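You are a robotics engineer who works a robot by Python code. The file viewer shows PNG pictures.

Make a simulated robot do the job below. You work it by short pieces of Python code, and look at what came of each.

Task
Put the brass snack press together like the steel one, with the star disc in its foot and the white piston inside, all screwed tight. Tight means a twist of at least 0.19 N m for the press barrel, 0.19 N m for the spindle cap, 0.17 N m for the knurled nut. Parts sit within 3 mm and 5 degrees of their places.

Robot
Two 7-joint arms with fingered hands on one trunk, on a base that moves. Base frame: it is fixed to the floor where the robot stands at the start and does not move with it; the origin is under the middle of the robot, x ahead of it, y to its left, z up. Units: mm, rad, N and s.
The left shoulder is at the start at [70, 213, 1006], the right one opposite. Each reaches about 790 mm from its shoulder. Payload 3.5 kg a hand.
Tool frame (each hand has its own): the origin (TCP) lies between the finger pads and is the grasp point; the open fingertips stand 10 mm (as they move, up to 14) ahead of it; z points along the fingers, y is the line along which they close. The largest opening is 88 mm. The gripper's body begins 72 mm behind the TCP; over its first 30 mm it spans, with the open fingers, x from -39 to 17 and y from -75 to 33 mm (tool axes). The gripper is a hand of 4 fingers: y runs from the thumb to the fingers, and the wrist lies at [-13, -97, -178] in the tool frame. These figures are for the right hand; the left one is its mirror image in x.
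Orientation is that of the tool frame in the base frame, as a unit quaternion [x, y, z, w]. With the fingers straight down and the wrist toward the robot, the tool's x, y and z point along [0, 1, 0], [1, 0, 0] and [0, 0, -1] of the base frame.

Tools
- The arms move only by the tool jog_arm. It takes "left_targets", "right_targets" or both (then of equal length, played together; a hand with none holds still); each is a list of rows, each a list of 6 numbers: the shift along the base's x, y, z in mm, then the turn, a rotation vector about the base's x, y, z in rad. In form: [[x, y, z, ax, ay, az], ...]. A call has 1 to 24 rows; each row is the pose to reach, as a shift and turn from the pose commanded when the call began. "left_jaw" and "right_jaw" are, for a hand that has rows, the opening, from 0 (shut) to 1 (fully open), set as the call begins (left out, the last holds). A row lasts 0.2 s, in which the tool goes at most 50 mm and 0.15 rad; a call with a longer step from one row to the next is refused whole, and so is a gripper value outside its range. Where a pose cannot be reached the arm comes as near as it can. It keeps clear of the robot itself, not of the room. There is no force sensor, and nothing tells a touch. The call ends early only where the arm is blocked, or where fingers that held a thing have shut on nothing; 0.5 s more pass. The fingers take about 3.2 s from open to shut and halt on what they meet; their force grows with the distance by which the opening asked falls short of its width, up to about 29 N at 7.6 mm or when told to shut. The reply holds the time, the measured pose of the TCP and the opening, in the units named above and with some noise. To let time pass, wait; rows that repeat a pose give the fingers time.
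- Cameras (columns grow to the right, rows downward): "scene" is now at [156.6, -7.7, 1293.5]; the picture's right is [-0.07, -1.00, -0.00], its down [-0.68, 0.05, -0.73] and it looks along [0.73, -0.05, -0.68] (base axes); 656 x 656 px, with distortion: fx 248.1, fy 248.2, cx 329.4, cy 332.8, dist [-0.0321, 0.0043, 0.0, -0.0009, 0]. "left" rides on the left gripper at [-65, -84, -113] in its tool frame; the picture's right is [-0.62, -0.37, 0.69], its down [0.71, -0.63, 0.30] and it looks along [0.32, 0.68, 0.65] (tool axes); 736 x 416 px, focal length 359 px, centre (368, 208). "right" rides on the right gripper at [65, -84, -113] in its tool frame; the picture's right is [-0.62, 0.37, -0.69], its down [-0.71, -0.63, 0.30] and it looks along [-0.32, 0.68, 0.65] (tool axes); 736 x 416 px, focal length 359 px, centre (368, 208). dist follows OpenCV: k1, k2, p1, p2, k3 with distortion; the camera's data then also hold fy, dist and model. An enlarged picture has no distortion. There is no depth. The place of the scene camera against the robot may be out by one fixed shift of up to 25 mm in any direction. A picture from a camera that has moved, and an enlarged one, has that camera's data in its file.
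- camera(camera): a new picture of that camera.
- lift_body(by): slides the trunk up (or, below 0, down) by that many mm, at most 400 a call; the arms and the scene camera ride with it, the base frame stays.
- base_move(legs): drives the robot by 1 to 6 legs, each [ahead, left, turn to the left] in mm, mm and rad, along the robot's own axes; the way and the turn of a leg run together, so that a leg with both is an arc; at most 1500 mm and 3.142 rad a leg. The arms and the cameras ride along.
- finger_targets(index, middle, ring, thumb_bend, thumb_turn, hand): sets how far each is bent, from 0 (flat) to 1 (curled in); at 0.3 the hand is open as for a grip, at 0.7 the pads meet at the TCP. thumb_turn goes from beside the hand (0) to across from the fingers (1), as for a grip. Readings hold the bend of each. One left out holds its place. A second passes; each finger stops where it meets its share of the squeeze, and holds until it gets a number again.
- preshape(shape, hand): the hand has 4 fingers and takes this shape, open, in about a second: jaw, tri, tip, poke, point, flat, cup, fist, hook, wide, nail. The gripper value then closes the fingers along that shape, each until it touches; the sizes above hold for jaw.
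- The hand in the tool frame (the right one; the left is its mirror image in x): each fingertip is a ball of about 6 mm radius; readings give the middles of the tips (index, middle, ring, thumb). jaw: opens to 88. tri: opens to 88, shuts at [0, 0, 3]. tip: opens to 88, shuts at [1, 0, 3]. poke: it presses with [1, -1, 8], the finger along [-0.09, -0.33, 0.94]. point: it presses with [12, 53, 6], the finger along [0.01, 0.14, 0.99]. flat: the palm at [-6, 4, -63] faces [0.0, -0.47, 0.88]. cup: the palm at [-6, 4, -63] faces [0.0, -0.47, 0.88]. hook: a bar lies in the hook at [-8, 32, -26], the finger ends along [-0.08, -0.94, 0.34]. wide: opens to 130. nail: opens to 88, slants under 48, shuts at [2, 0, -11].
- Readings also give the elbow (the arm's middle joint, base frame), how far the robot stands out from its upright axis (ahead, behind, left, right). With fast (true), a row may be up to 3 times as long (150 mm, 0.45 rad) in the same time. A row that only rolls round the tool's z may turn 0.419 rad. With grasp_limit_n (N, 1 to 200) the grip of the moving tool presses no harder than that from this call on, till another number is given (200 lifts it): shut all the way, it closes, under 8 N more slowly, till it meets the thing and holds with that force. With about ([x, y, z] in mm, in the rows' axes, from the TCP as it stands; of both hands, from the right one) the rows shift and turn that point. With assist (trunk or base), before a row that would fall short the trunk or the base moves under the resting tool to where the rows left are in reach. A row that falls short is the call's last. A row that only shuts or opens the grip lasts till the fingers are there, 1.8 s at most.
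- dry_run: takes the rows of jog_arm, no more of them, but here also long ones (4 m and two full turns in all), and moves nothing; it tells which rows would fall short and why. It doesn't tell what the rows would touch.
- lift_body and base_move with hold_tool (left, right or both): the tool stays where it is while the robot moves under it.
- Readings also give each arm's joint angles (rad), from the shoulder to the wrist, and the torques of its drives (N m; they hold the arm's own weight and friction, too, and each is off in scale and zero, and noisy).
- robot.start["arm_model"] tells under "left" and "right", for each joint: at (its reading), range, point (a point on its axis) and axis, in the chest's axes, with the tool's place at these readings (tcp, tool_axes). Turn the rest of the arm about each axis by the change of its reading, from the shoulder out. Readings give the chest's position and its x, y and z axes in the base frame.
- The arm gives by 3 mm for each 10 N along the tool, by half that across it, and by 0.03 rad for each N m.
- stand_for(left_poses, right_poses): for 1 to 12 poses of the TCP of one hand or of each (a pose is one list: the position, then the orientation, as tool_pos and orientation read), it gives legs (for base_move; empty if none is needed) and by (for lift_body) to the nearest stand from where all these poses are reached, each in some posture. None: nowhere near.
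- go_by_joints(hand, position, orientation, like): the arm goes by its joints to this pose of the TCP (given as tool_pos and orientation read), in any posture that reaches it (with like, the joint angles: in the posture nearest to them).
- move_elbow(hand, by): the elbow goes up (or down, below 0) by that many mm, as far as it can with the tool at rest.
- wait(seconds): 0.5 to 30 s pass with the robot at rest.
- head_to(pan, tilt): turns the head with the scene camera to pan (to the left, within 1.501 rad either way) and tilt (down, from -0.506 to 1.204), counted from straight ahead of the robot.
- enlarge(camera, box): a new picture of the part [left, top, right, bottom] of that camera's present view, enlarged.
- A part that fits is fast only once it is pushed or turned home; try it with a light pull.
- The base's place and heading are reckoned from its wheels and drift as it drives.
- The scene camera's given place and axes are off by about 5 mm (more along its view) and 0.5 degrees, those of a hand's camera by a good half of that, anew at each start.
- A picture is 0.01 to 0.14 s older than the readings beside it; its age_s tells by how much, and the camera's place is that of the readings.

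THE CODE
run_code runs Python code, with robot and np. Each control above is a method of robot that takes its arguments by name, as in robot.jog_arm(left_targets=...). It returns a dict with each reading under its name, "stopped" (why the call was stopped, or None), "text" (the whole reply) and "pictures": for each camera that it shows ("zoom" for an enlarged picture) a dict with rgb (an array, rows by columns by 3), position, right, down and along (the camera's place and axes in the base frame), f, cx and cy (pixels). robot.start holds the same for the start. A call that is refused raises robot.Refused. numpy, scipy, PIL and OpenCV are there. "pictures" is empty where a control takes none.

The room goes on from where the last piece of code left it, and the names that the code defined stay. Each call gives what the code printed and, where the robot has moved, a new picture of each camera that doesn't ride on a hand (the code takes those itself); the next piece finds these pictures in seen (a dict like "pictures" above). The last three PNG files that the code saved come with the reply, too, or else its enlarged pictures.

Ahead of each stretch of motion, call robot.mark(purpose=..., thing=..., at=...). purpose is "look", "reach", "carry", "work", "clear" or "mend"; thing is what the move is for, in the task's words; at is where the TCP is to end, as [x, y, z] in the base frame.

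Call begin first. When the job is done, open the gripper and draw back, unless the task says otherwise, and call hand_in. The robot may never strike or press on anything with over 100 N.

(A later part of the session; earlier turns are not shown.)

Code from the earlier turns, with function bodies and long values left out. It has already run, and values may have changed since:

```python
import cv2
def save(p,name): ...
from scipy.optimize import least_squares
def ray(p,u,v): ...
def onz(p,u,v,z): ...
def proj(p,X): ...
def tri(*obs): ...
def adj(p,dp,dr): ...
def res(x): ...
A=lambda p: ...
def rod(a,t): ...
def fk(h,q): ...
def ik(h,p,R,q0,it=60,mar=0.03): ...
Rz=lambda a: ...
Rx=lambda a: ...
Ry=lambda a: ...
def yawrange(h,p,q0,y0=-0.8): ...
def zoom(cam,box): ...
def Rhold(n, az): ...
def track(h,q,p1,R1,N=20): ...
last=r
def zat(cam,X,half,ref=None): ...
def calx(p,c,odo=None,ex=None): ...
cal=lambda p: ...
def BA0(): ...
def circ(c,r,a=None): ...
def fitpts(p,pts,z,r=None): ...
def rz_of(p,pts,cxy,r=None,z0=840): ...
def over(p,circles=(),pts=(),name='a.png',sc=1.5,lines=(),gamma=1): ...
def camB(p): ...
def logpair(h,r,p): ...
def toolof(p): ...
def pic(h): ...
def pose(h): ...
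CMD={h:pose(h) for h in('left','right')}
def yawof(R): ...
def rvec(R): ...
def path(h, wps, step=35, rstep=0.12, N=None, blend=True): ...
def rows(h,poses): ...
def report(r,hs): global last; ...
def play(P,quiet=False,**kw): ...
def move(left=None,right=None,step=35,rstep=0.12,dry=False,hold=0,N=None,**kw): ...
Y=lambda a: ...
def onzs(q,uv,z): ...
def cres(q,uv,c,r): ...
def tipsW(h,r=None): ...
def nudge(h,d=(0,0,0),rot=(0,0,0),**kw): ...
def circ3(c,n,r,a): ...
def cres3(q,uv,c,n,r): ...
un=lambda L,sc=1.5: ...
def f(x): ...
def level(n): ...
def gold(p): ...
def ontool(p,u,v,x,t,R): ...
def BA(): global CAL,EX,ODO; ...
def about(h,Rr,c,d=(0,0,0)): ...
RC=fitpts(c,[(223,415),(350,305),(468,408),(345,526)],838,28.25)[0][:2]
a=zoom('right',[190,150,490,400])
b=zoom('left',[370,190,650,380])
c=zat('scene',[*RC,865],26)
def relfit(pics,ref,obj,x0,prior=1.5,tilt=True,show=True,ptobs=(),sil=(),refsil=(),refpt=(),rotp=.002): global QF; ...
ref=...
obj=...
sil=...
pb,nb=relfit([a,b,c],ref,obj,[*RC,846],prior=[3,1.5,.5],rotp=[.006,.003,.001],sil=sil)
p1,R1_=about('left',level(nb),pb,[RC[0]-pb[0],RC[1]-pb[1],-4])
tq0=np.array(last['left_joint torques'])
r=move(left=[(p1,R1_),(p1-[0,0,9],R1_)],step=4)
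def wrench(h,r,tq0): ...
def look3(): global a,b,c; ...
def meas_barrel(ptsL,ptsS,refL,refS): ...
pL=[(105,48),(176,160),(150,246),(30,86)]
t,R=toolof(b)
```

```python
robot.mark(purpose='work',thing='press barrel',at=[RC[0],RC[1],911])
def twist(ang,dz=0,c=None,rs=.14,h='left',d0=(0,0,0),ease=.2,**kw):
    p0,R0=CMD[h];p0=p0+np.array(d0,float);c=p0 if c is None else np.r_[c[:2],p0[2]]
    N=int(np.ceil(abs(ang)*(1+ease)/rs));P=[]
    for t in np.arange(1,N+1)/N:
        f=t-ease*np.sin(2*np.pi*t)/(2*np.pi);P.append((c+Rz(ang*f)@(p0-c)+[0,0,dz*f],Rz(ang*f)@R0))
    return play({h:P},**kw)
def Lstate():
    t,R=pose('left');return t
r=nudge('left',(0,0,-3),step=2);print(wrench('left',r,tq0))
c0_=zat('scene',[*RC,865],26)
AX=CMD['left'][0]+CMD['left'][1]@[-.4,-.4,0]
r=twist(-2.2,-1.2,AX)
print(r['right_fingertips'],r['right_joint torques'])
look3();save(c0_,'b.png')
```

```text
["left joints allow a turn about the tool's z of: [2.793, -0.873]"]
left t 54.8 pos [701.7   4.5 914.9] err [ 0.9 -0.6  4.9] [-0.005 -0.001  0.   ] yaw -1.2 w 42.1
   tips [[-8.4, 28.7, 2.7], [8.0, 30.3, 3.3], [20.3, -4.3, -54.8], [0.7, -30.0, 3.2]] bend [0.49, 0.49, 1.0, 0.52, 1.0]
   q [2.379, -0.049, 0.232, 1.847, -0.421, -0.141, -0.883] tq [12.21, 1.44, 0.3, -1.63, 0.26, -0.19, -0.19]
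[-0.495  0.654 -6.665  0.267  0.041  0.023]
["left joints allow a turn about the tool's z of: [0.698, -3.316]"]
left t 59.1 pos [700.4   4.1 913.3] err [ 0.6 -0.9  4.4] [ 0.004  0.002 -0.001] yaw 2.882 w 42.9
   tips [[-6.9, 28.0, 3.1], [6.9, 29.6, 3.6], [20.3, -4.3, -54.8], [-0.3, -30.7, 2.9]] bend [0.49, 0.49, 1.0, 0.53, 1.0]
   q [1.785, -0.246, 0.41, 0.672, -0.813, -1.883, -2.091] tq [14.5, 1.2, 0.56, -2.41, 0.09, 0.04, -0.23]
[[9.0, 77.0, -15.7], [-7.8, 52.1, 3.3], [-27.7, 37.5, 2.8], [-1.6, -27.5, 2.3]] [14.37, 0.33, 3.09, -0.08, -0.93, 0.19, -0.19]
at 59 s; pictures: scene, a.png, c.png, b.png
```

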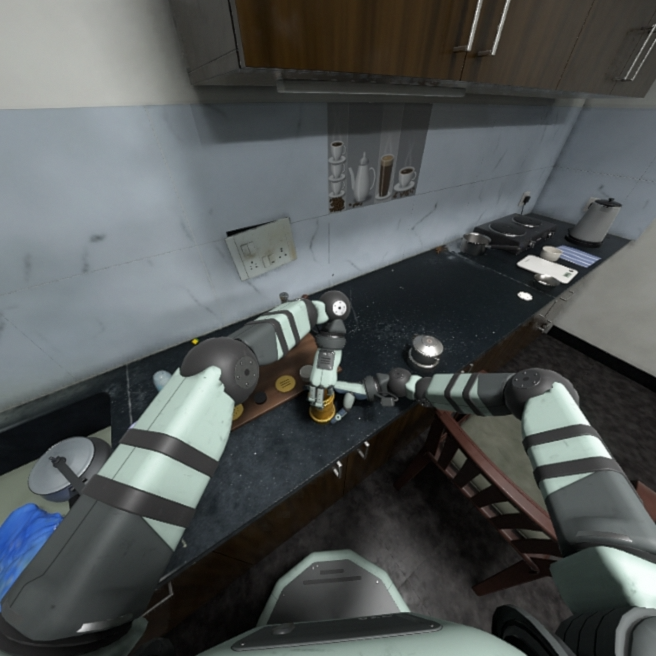

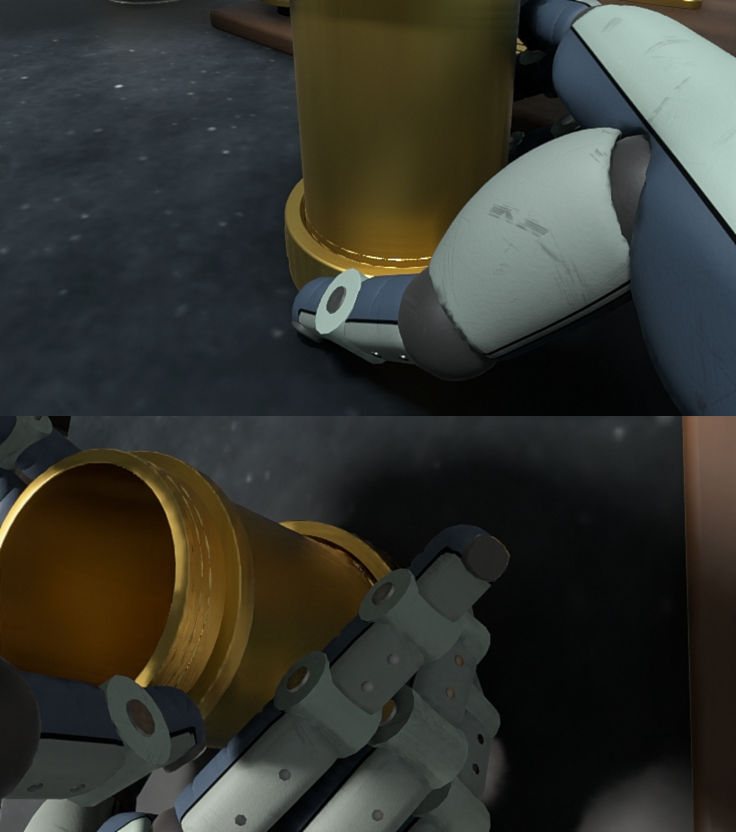

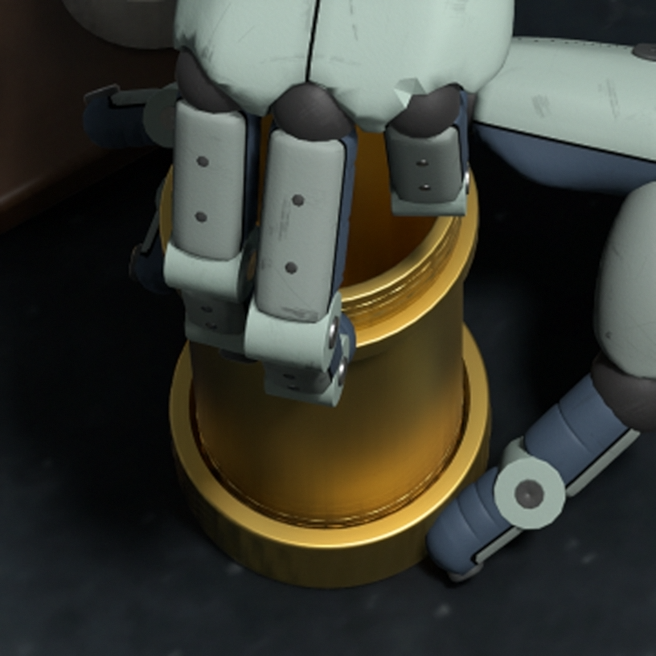

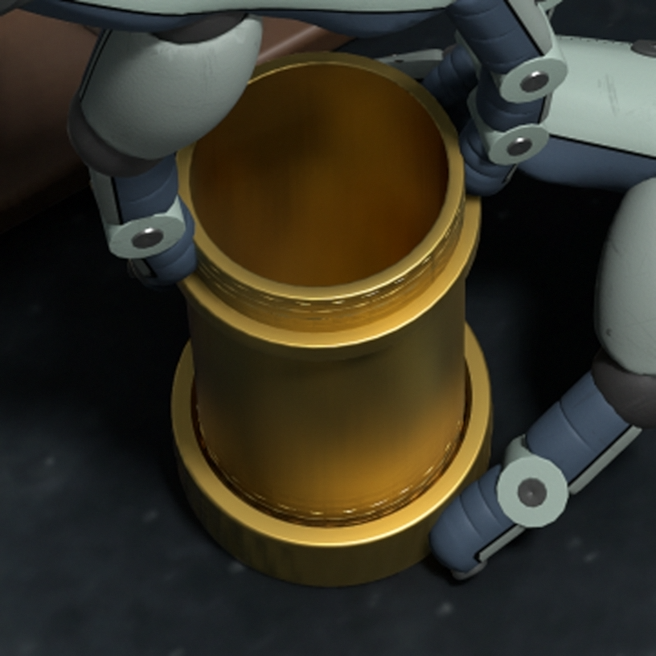

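```python
def swing(ang,jaw,relief=2.5,bump=3,nopen=4,rs=.3,dz=0,goal=None):
    p0,R0=CMD['left'];p0=p0+[0,0,relief]
    for rs_ in(rs,.145):
        N=int(np.ceil(abs(ang)*1.2/rs_));P=[(p0,R0)]*nopen
        for t in np.arange(1,N+1)/N:
            f=t-.2*np.sin(2*np.pi*t)/(2*np.pi);g=0 if goal is None else np.r_[np.array(goal)-p0[:2],0]*f
            P.append((p0+g+[0,0,bump*min(1,3*np.sin(np.pi*t))+dz*f],Rz(ang*f)@R0))
        try:return play({'left':P},quiet=True,left_jaw=jaw)
        except robot.Refused as e:print('refused',e)
def barrel_h(p):
    # height of the collar's lower edge, as the right camera sees it
    return p
A0=zoom('right',[250,20,500,200])
r=swing(2.25,0.72,goal=[700.8,5.1])
r=nudge('left',left_jaw=0);tqa=np.array(r['left_joint torques'])
A1=zoom('right',[250,20,500,200])
AX=CMD['left'][0]+CMD['left'][1]@[-.4,-.4,0]
r=twist(-2.25,-1.0,AX,d0=(0,0,-2.5))
print(r['right_fingertips'],r['right_joint torques'])
A2=zoom('right',[250,20,500,200])
look3();save(np.hstack([p['rgb'][:,150:600] for p in(A0,A1,A2)]),'b.png')
```

```text
refused row 5 steps farther than a row can; nothing moved
["left joints allow a turn about the tool's z of: [2.793, -1.047]"]
left t 65.5 pos [701.9   4.9 913.7] err [ 1.1 -0.2  2.4] [-0.008  0.004 -0.001] yaw -1.151 w 49.8
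   tips [[-8.4, 31.1, 2.4], [8.3, 30.8, 3.1], [21.1, -6.1, -48.5], [-0.3, -30.8, 3.0]] bend [0.47, 0.48, 0.97, 0.47, 1.0]
   q [2.349, 0.07, 0.372, 1.873, -0.222, -0.127, -0.925] tq [12.92, 1.46, 1.74, -1.8, -0.06, 0.09, -0.17]
["left joints allow a turn about the tool's z of: [0.698, -3.316]"]
left t 70.1 pos [702.    4.6 912.8] err [ 2.2 -0.4  5. ] [0.002 0.003 0.003] yaw 2.886 w 43.0
   tips [[-6.9, 29.3, 3.0], [8.6, 29.6, 3.6], [21.0, -3.8, -53.8], [0.7, -29.6, 2.3]] bend [0.49, 0.48, 1.0, 0.55, 1.0]
   q [1.789, -0.248, 0.405, 0.679, -0.799, -1.871, -2.103] tq [13.92, -0.26, 1.1, -1.86, -0.12, 0.51, -0.23]
[[9.0, 77.0, -15.7], [-7.8, 52.1, 3.3], [-27.7, 37.5, 2.8], [-1.4, -29.0, 1.3]] [14.15, 0.73, 3.2, -0.63, -0.73, 0.21, -0.21]
at 70 s; pictures: scene, a.png, c.png, b.png
```

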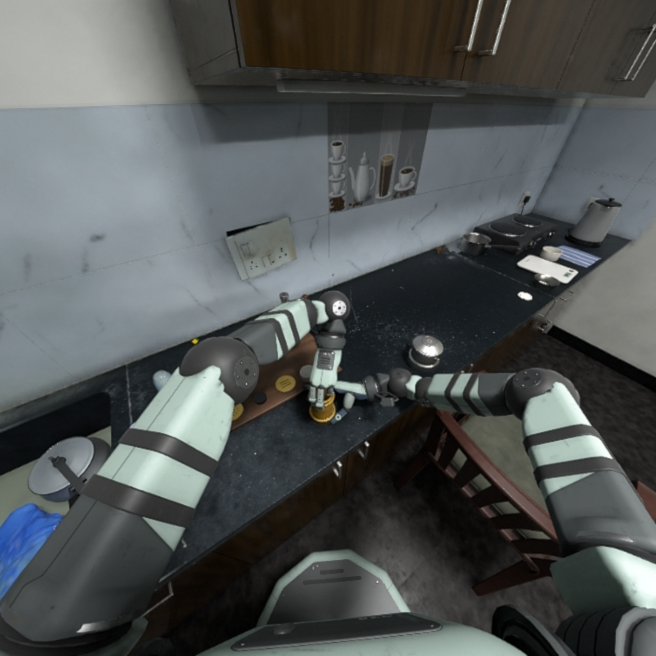

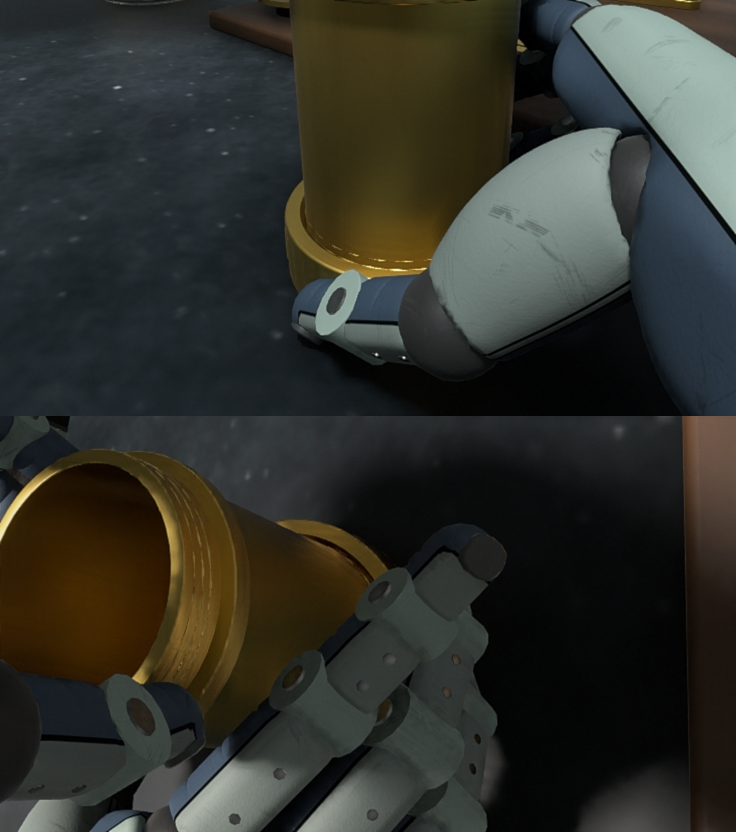

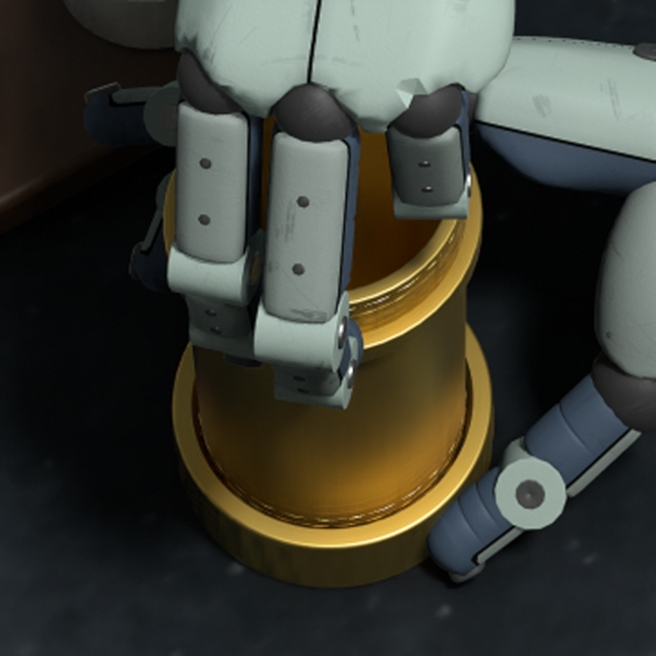

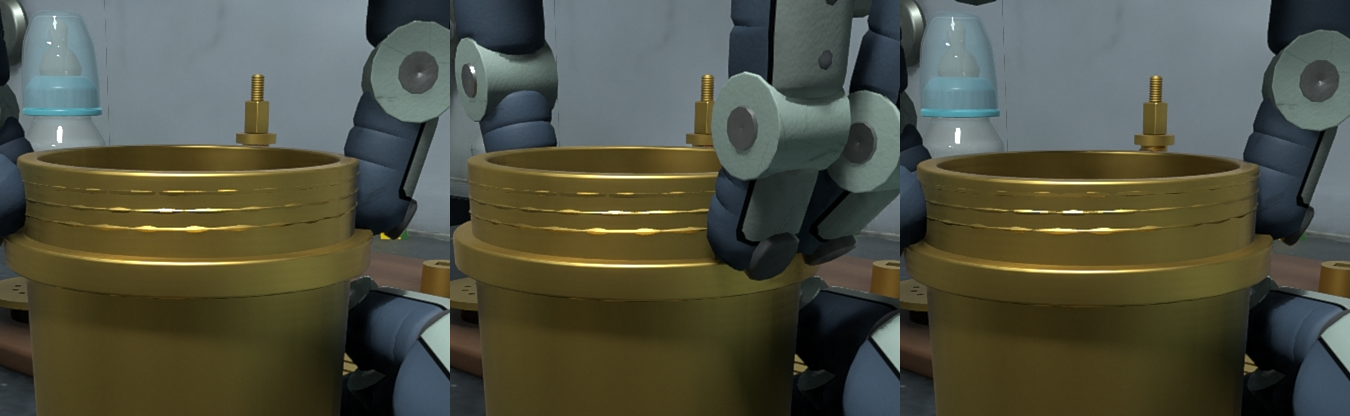

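```python
def gray(p):return cv2.cvtColor(p['rgb'],cv2.COLOR_RGB2GRAY).astype(np.float32)
def shift(p,q,box,m=15):
    x0,y0,x1,y1=box;T=gray(p)[y0:y1,x0:x1];S=gray(q)[y0-m:y1+m,x0-m:x1+m]
    M=cv2.matchTemplate(S,T,cv2.TM_CCOEFF_NORMED);j,i=np.unravel_index(M.argmax(),M.shape)
    sub=lambda a,b,c:0.5*(a-c)/(a-2*b+c)
    dx=sub(*M[j,i-1:i+2]) if 0<i<2*m else 0;dy=sub(*M[j-1:j+2,i]) if 0<j<2*m else 0
    return np.array([i-m+dx,j-m+dy,M.max()]).round(2)
def sink(p,q):return shift(p,q,(200,255,470,315)),shift(p,q,(380,65,430,140))
print(sink(A0,A2))
def bstroke():
    global A1,A2
    A0=A2
    swing(2.25,0.72,goal=[700.8,5.1],rs=.145)
    r=nudge('left',left_jaw=0,hold=3)
    A1=zoom('right',[250,20,500,200])
    AX=CMD['left'][0]+CMD['left'][1]@[-.2,-.2,0]
    r=twist(-2.25,-.9,AX,d0=(0,0,-2.5))
    print(r['right_fingertips'],r['right_joint torques'])
    A2=zoom('right',[250,20,500,200]);print(sink(A0,A2))
    look3();save(np.hstack([p['rgb'][:,150:600] for p in(A0,A1,A2)]),'b.png')
bstroke()
```

```text
(array([-1.4 ,  8.06,  0.99]), array([-1.77,  1.21,  0.96]))
["left joints allow a turn about the tool's z of: [2.793, -1.047]"]
left t 77.1 pos [701.6   4.7 912.9] err [ 0.8 -0.4  2.6] [-0.005 -0.002 -0.002] yaw -1.152 w 47.2
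   tips [[-7.3, 30.1, 3.9], [7.4, 30.8, 2.5], [20.4, -5.0, -50.7], [0.9, -30.2, 3.0]] bend [0.48, 0.48, 0.99, 0.49, 1.0]
   q [2.353, 0.063, 0.367, 1.876, -0.23, -0.119, -0.923] tq [12.08, 1.41, 1.82, -1.99, -0.14, 0.3, -0.2]
["left joints allow a turn about the tool's z of: [0.698, -3.491]"]
left t 81.6 pos [701.7   5.8 911.6] err [1.4 0.8 4.7] [0.005 0.007 0.004] yaw 2.887 w 42.5
   tips [[-7.9, 30.0, 4.1], [6.6, 29.4, 3.0], [21.4, -3.0, -55.2], [1.8, -29.6, 1.8]] bend [0.49, 0.48, 1.0, 0.55, 1.0]
   q [1.796, -0.251, 0.389, 0.684, -0.757, -1.861, -2.154] tq [13.28, 0.28, 1.15, -1.65, 0.1, 0.18, -0.28]
[[9.0, 77.0, -15.7], [-7.8, 52.1, 3.3], [-27.7, 37.5, 2.8], [-1.4, -29.0, 1.3]] [14.53, 0.34, 2.81, -0.32, -0.67, 0.08, -0.19]
(array([2.15, 4.58, 0.97]), array([-0.49,  0.4 ,  0.92]))
at 82 s; pictures: scene, a.png, c.png, b.png
```

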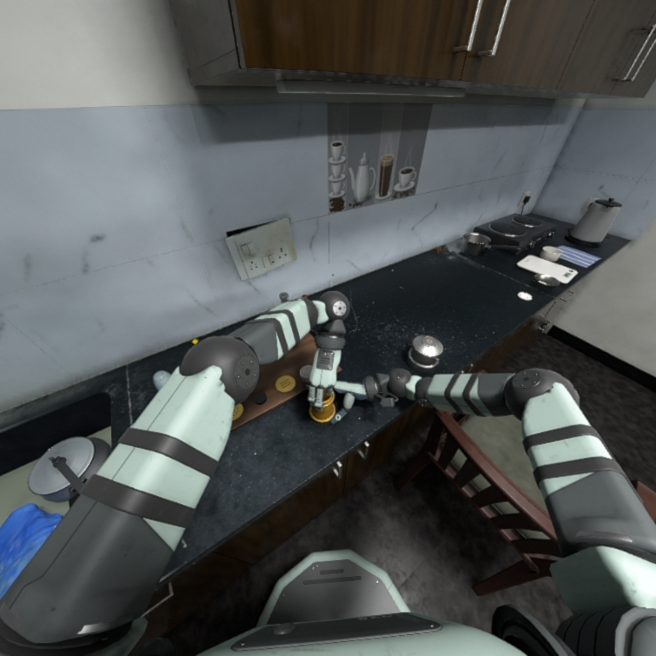

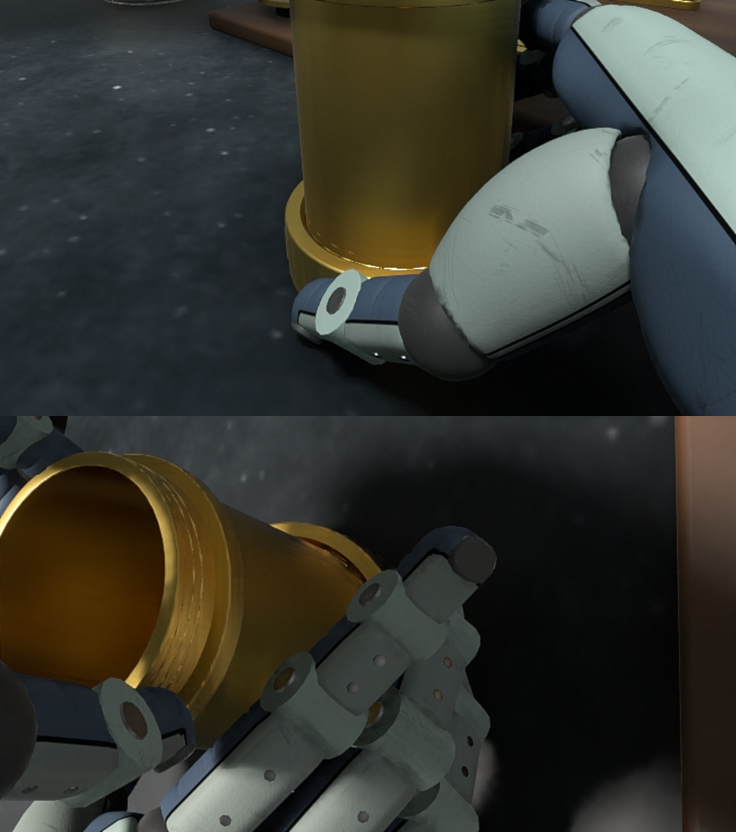

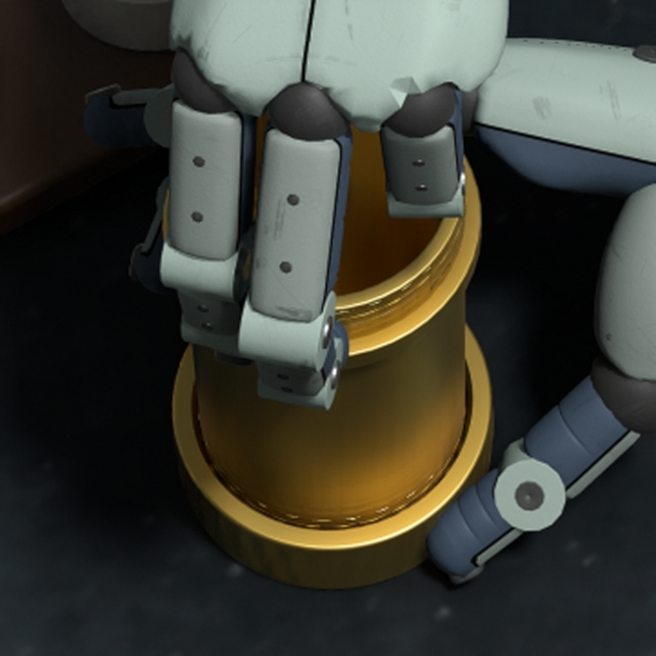

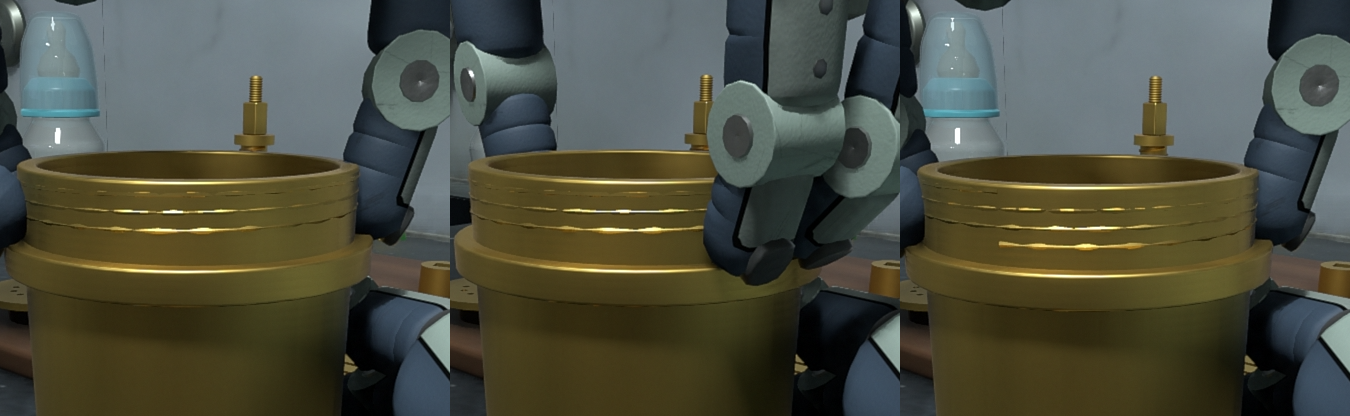

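```python
swing(2.15,0.72,goal=[700.8,5.1],rs=.145)
r=nudge('left',(0,0,-2),left_jaw=0,hold=8);tqa=np.array(r['left_joint torques'])
A1=zoom('right',[250,20,500,200]);C1=zat('scene',[*RC,865],26);G1=zoom('right',[240,260,380,350])
AX=CMD['left'][0]+CMD['left'][1]@[-.2,-.2,0]
r=twist(-.45,-.3,AX);print(wrench('left',r,tqa));print(r['right_fingertips'],r['right_joint torques'])
A3=zoom('right',[250,20,500,200]);C3=zat('scene',[*RC,865],26);G3=zoom('right',[240,260,380,350])
save(np.hstack([p['rgb'][:,150:600] for p in(A2,A1,A3)]),'b.png');save(np.hstack([C1['rgb'],C3['rgb']]),'c.png');save(np.vstack([G1['rgb'],G3['rgb']]),'a.png')
```

```text
["left joints allow a turn about the tool's z of: [2.618, -1.222]"]
left t 88.5 pos [700.9   4.4 912.2] err [ 0.1 -0.7  4.8] [-0.008 -0.007 -0.   ] yaw -1.25 w 43.9
   tips [[-7.2, 29.9, 2.6], [7.4, 31.0, 3.5], [20.7, -3.8, -53.5], [1.2, -30.0, 2.7]] bend [0.48, 0.48, 1.0, 0.53, 1.0]
   q [2.32, 0.089, 0.377, 1.84, -0.244, -0.188, -1.025] tq [11.22, -0.14, 1.4, -1.09, 0.2, -0.07, -0.2]
["left joints allow a turn about the tool's z of: [2.269, -1.745]"]
left t 89.7 pos [701.5   4.7 911. ] err [ 0.7 -0.3  3.9] [-0.006 -0.002  0.004] yaw -1.696 w 43.9
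   tips [[-7.2, 29.9, 2.6], [7.4, 31.0, 3.5], [20.4, -4.3, -54.5], [0.2, -30.3, 2.9]] bend [0.48, 0.48, 1.0, 0.53, 1.0]
   q [2.225, 0.072, 0.34, 1.621, -0.412, -0.56, -1.318] tq [12.56, -0.29, 0.78, -0.74, 0.25, -0.31, -0.23]
[-4.024  2.753  3.24   0.15  -0.701  0.322]
[[9.0, 77.0, -15.7], [-7.8, 52.1, 3.3], [-27.7, 37.5, 2.8], [-1.4, -29.0, 1.3]] [14.82, 0.3, 2.94, -0.28, -0.69, 0.36, -0.25]
at 90 s; pictures: scene, b.png, c.png, a.png
```

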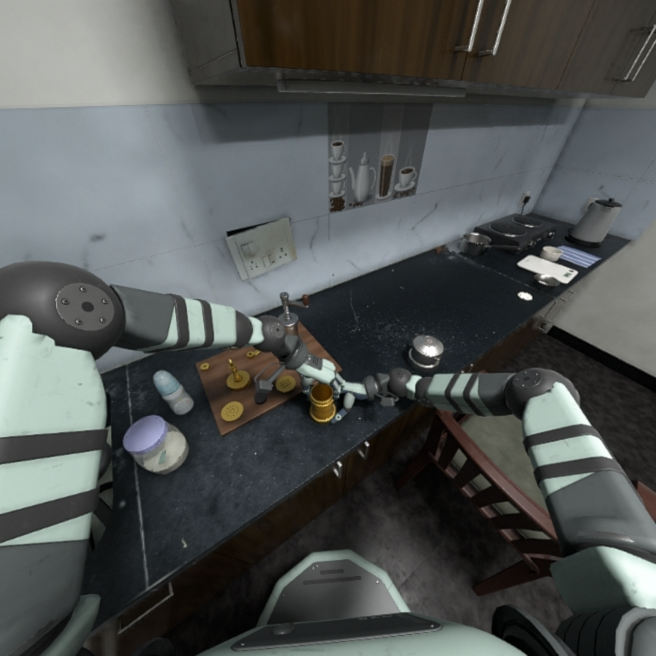

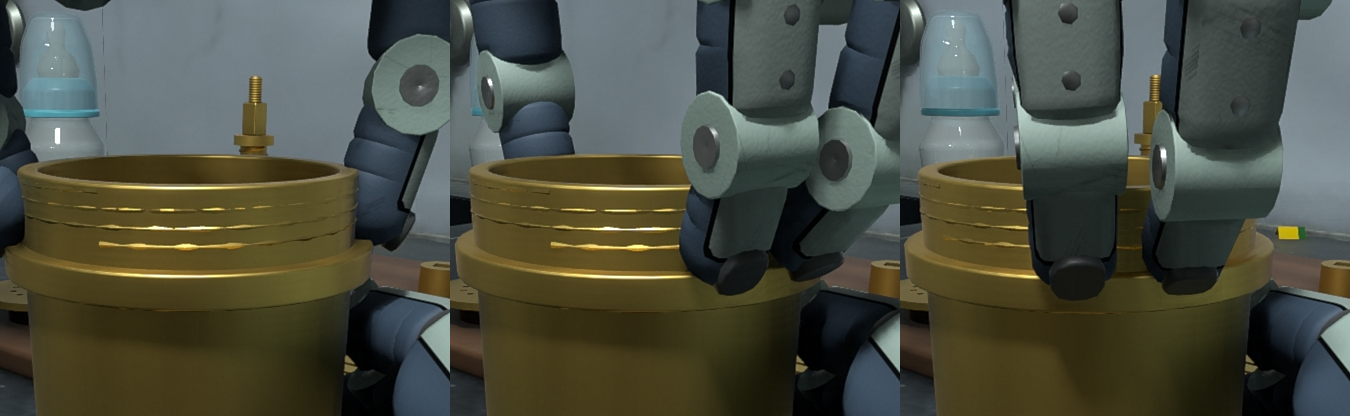

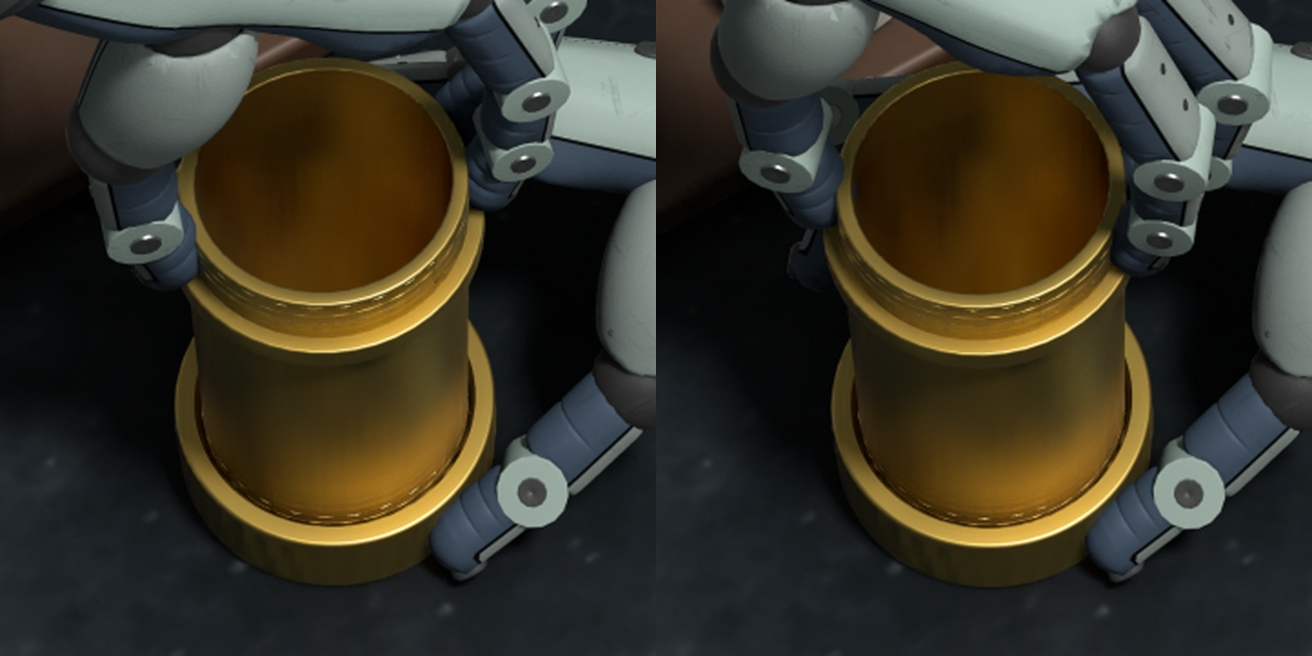

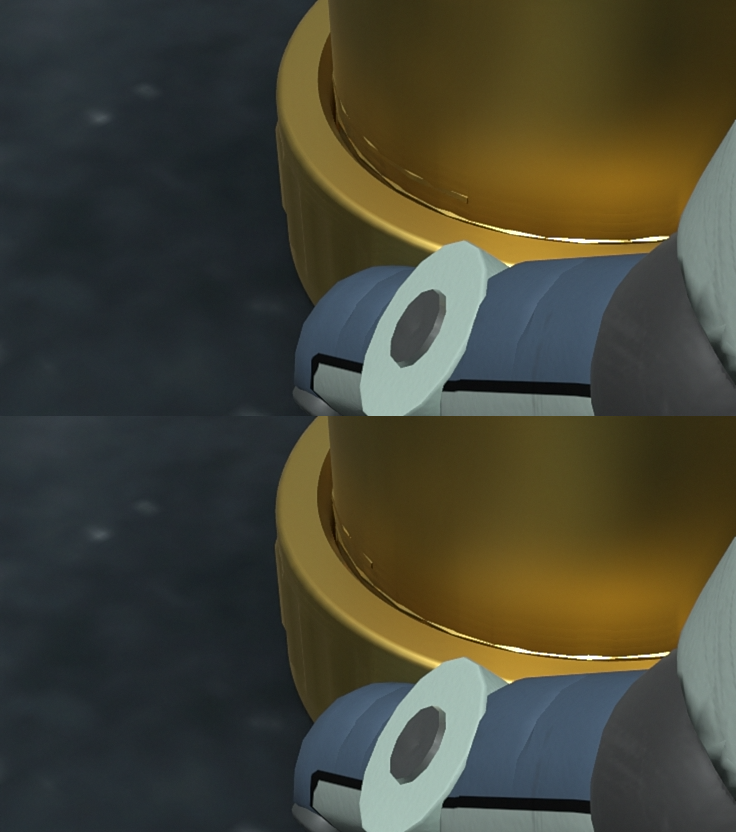

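```python
r=twist(-1.7,-.5,AX);print(r['right_fingertips'],r['right_joint torques'])
A0=A2;A2=zoom('right',[250,20,500,200]);print(sink(A0,A2));C4=zat('scene',[*RC,865],26);G4=zoom('right',[240,260,380,350])
save(np.hstack([p['rgb'][:,150:600] for p in(A0,A2)]),'b.png');save(np.hstack([C3['rgb'],C4['rgb']]),'c.png');save(np.vstack([G3['rgb'],G4['rgb']]),'a.png')
```

```text
["left joints allow a turn about the tool's z of: [0.698, -3.491]"]
left t 93.2 pos [701.2   5.9 911.5] err [0.9 0.8 4.9] [-0.     0.004  0.004] yaw 2.888 w 43.5
   tips [[-7.1, 30.1, 3.4], [7.8, 30.1, 3.6], [20.4, -4.3, -54.5], [1.4, -29.9, 2.9]] bend [0.49, 0.48, 1.0, 0.53, 1.0]
   q [1.787, -0.246, 0.398, 0.677, -0.787, -1.866, -2.124] tq [13.07, 0.22, 0.83, -2.14, 0.15, -0.18, -0.22]
[[9.0, 77.0, -15.7], [-7.8, 52.1, 3.3], [-27.7, 37.5, 2.8], [-1.4, -29.0, 1.3]] [14.11, 0.49, 3.05, -0.6, -0.66, 0.2, -0.22]
(array([0.76, 5.18, 0.99]), array([ 0.46, -0.19,  0.95]))
at 93 s; pictures: scene, b.png, c.png, a.png
```

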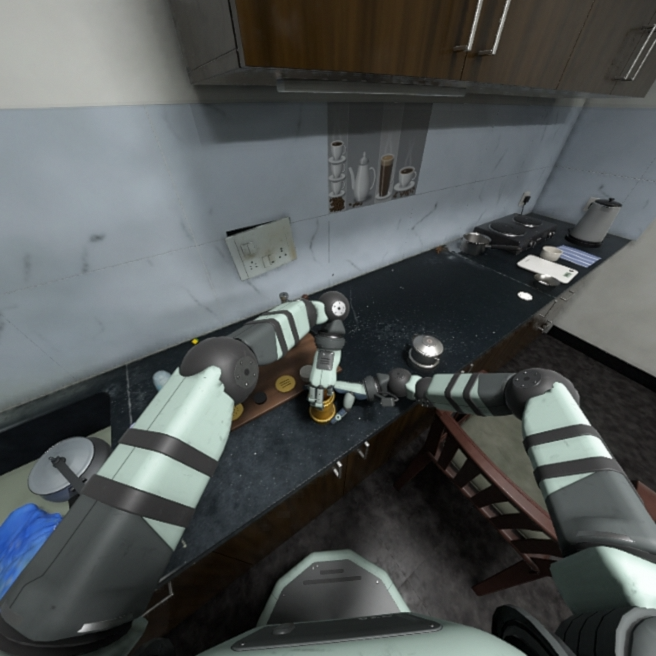

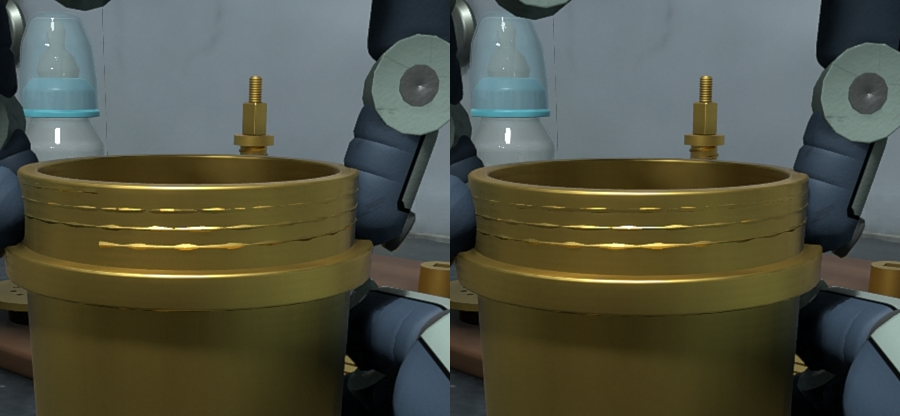

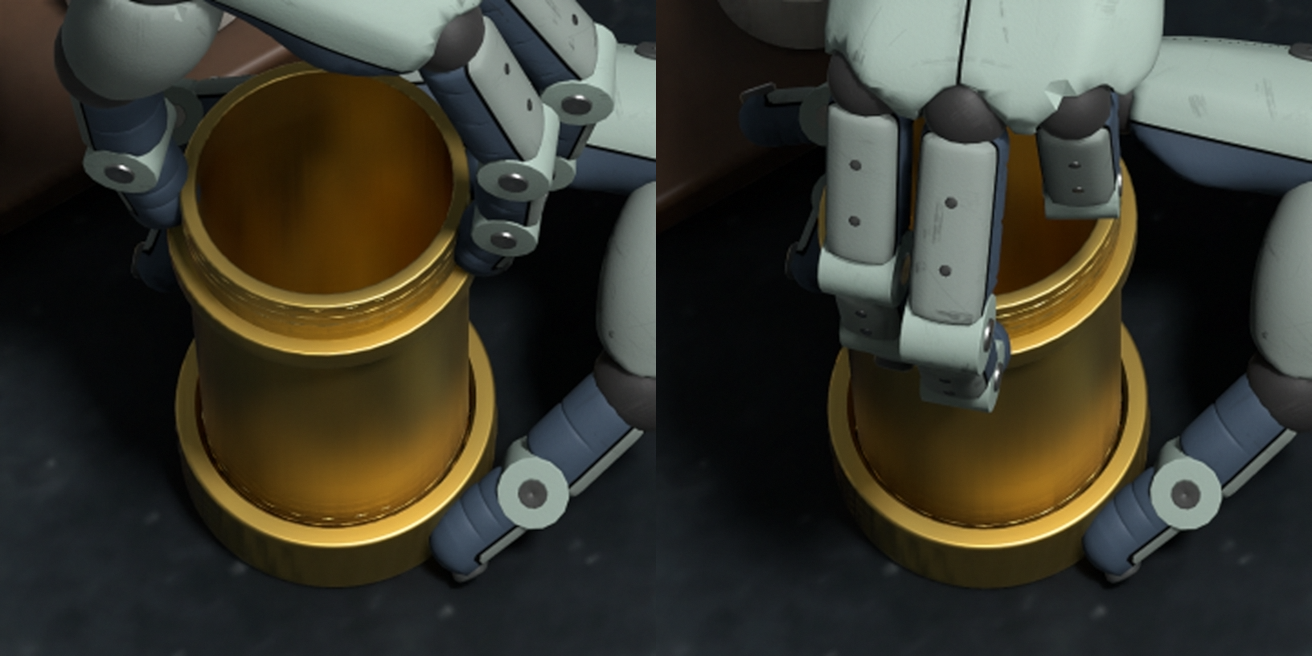

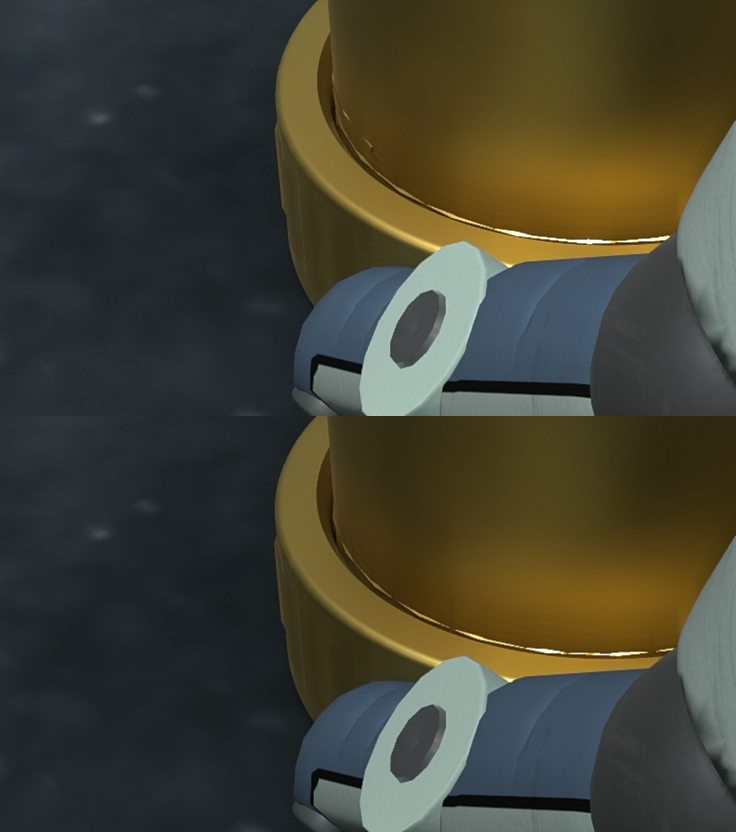

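```python
def bstroke(ang=2.15):
    global A2,C4,G4,AX
    A0,C3,G3=A2,C4,G4
    swing(2.15,0.72,goal=[700.8,5.1],rs=.145)
    r=nudge('left',(0,0,-2.3),left_jaw=0,hold=8)
    AX=CMD['left'][0]+CMD['left'][1]@[-.2,-.2,0]
    r=twist(-ang,-.7*ang/2.15,AX);print(r['right_fingertips'],r['right_joint torques'])
    A2=zoom('right',[250,20,500,200]);print(sink(A0,A2));C4=zat('scene',[*RC,865],26);G4=zoom('right',[240,260,380,350])
    save(np.hstack([p['rgb'][:,150:600] for p in(A0,A2)]),'b.png');save(np.hstack([C3['rgb'],C4['rgb']]),'c.png');save(np.vstack([G3['rgb'],G4['rgb']]),'a.png')
bstroke()
```

```text
["left joints allow a turn about the tool's z of: [2.618, -1.222]"]
left t 100.1 pos [701.4   4.9 910.4] err [ 0.6 -0.2  3.5] [-0.001  0.005 -0.004] yaw -1.254 w 50.8
   tips [[-7.5, 30.8, 2.8], [8.0, 31.0, 3.0], [20.9, -6.3, -49.3], [-0.2, -31.8, 2.8]] bend [0.47, 0.47, 0.97, 0.47, 1.0]
   q [2.32, 0.07, 0.361, 1.826, -0.264, -0.202, -1.009] tq [12.5, 1.12, 1.64, -2.16, -0.04, 0.23, -0.23]
["left joints allow a turn about the tool's z of: [0.698, -3.491]"]
left t 104.2 pos [701.7   5.2 910.8] err [1.4 0.2 4.6] [0.005 0.002 0.004] yaw 2.887 w 43.1
   tips [[-7.5, 29.3, 2.5], [7.9, 29.7, 2.5], [20.7, -2.9, -53.5], [-1.0, -30.9, 3.1]] bend [0.49, 0.49, 1.0, 0.54, 1.0]
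   q [1.787, -0.25, 0.398, 0.679, -0.803, -1.868, -2.105] tq [14.85, 0.25, 1.25, -2.2, -0.02, -0.05, -0.24]
[[9.0, 77.0, -15.7], [-7.8, 52.1, 3.3], [-27.7, 37.5, 2.8], [-1.4, -29.0, 1.3]] [14.29, 0.64, 2.7, -0.5, -0.68, 0.44, -0.26]
(array([-1.55,  4.86,  0.99]), array([-0.59, -0.1 ,  0.96]))
at 104 s; pictures: scene, b.png, c.png, a.png
```

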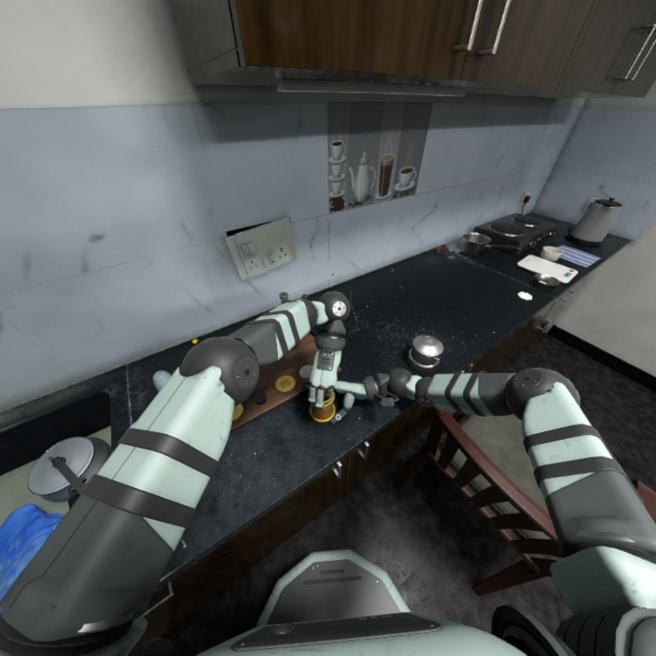

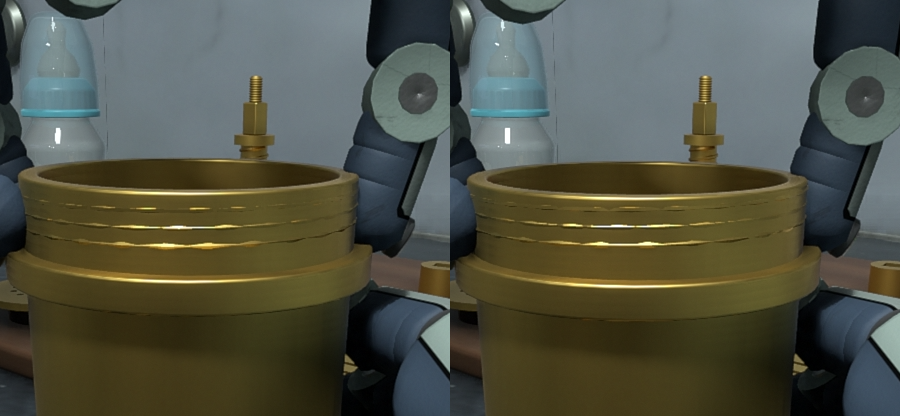

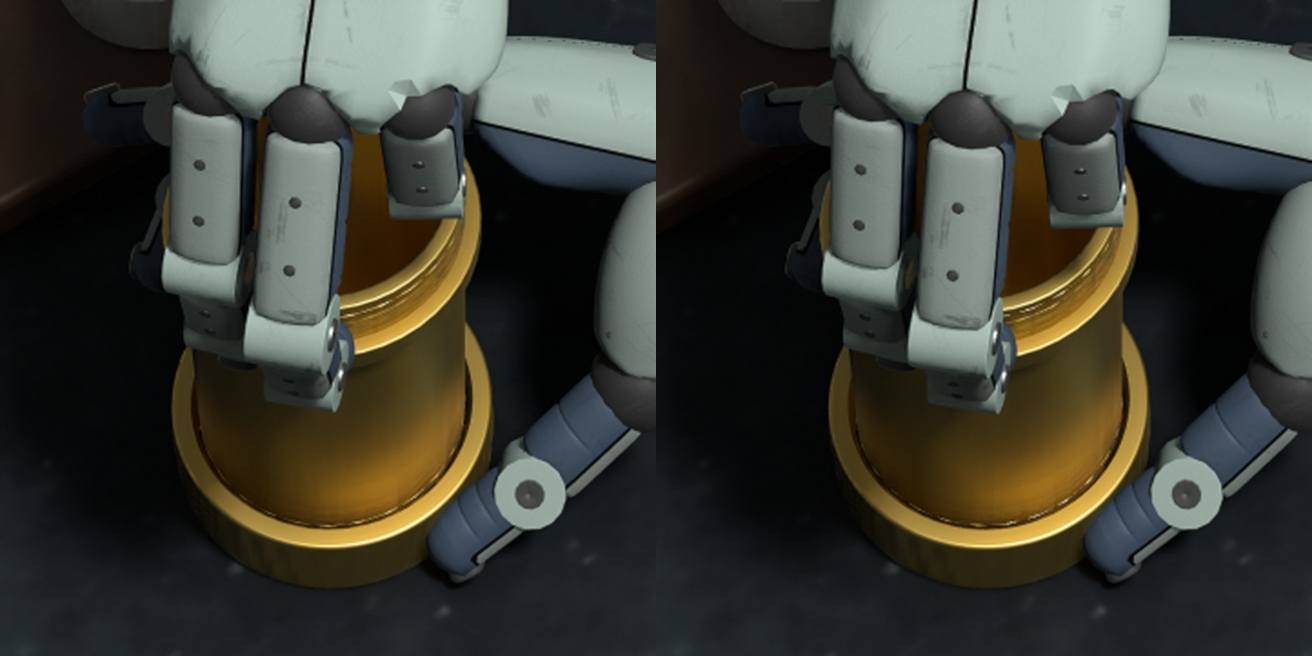

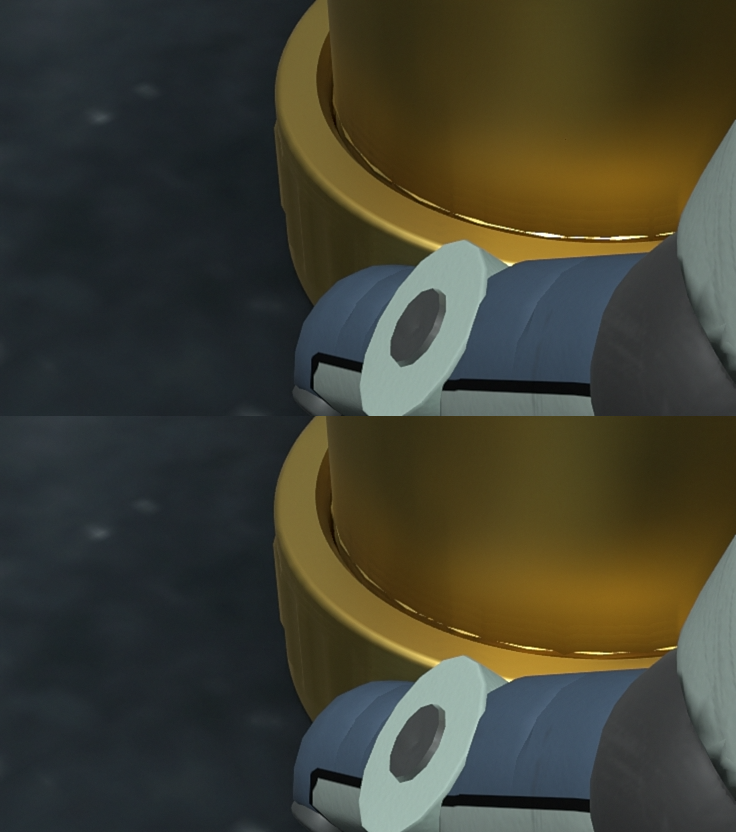

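```python
A0,C3,G3=A2,C4,G4
swing(2.15,0.72,goal=[700.8,5.1],rs=.145)
r=nudge('left',(0,0,-2.3),left_jaw=0,hold=9)
AX=CMD['left'][0]+CMD['left'][1]@[-.2,-.2,0]
def line(r):
    T=np.array(r['left_fingertips']);Tr=np.array(r['right_fingertips'])
    print('yaw',round(yawof(CMD['left'][1]),2),'L tq',r['left_joint torques'],'x',T[[0,1,3],0],'w',r['left_grip_width'],'| R',Tr[2],Tr[3],r['right_joint torques'][4:])
    return T[3,0]-T[:2,0].mean()
for i in range(4):
    r=twist(-2.15/4,-.17,AX,quiet=True,ease=0);sh=line(r)
    if r['left_joint torques'][6]<-.42 or abs(sh)>4:break
A2=zoom('right',[250,20,500,200]);print(sink(A0,A2));C4=zat('scene',[*RC,865],26);G4=zoom('right',[240,260,380,350])
save(np.hstack([p['rgb'][:,150:600] for p in(A0,A2)]),'b.png');save(np.hstack([C3['rgb'],C4['rgb']]),'c.png');save(np.vstack([G3['rgb'],G4['rgb']]),'a.png')
```

```text
["left joints allow a turn about the tool's z of: [2.618, -1.222]"]
left t 111.5 pos [701.5   5.1 910.5] err [ 0.7 -0.   4.1] [-0.002 -0.003 -0.001] yaw -1.252 w 47.6
   tips [[-8.2, 30.1, 2.7], [7.0, 31.7, 3.0], [21.3, -4.8, -51.9], [0.5, -29.7, 1.5]] bend [0.48, 0.48, 0.99, 0.49, 1.0]
   q [2.321, 0.072, 0.361, 1.836, -0.264, -0.188, -1.016] tq [12.44, 1.09, 1.38, -1.29, 0.15, -0.02, -0.2]
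yaw -1.79 L tq [13.02, 0.48, 1.79, -2.01, -0.19, 0.0, -0.26] x [-6.8  8.6 -1.1] w 43.9 | R [-27.7  37.5   2.8] [ -1.4 -29.    1.3] [-0.67, 0.4, -0.29]
yaw -2.33 L tq [13.91, -0.21, 2.08, -2.1, -0.32, 0.03, -0.26] x [-6.9  8.6  0. ] w 43.3 | R [-27.7  37.5   2.8] [ -1.4 -29.    1.3] [-0.62, 0.46, -0.27]
yaw -2.86 L tq [14.32, -0.43, 2.17, -2.01, -0.21, 0.02, -0.28] x [-6.9  8.6  0. ] w 43.2 | R [-27.7  37.5   2.8] [ -1.4 -29.    1.3] [-0.7, 0.36, -0.23]
yaw 2.88 L tq [14.32, -0.34, 1.8, -2.48, 0.01, 0.26, -0.34] x [-8.5  7.9  1.2] w 42.8 | R [-27.7  37.5   2.8] [ -1.4 -29.    1.3] [-0.69, 0.28, -0.26]
(array([4.93, 5.89, 0.86]), array([ 0.07, -0.11,  0.98]))
at 116 s; pictures: scene, b.png, c.png, a.png
```

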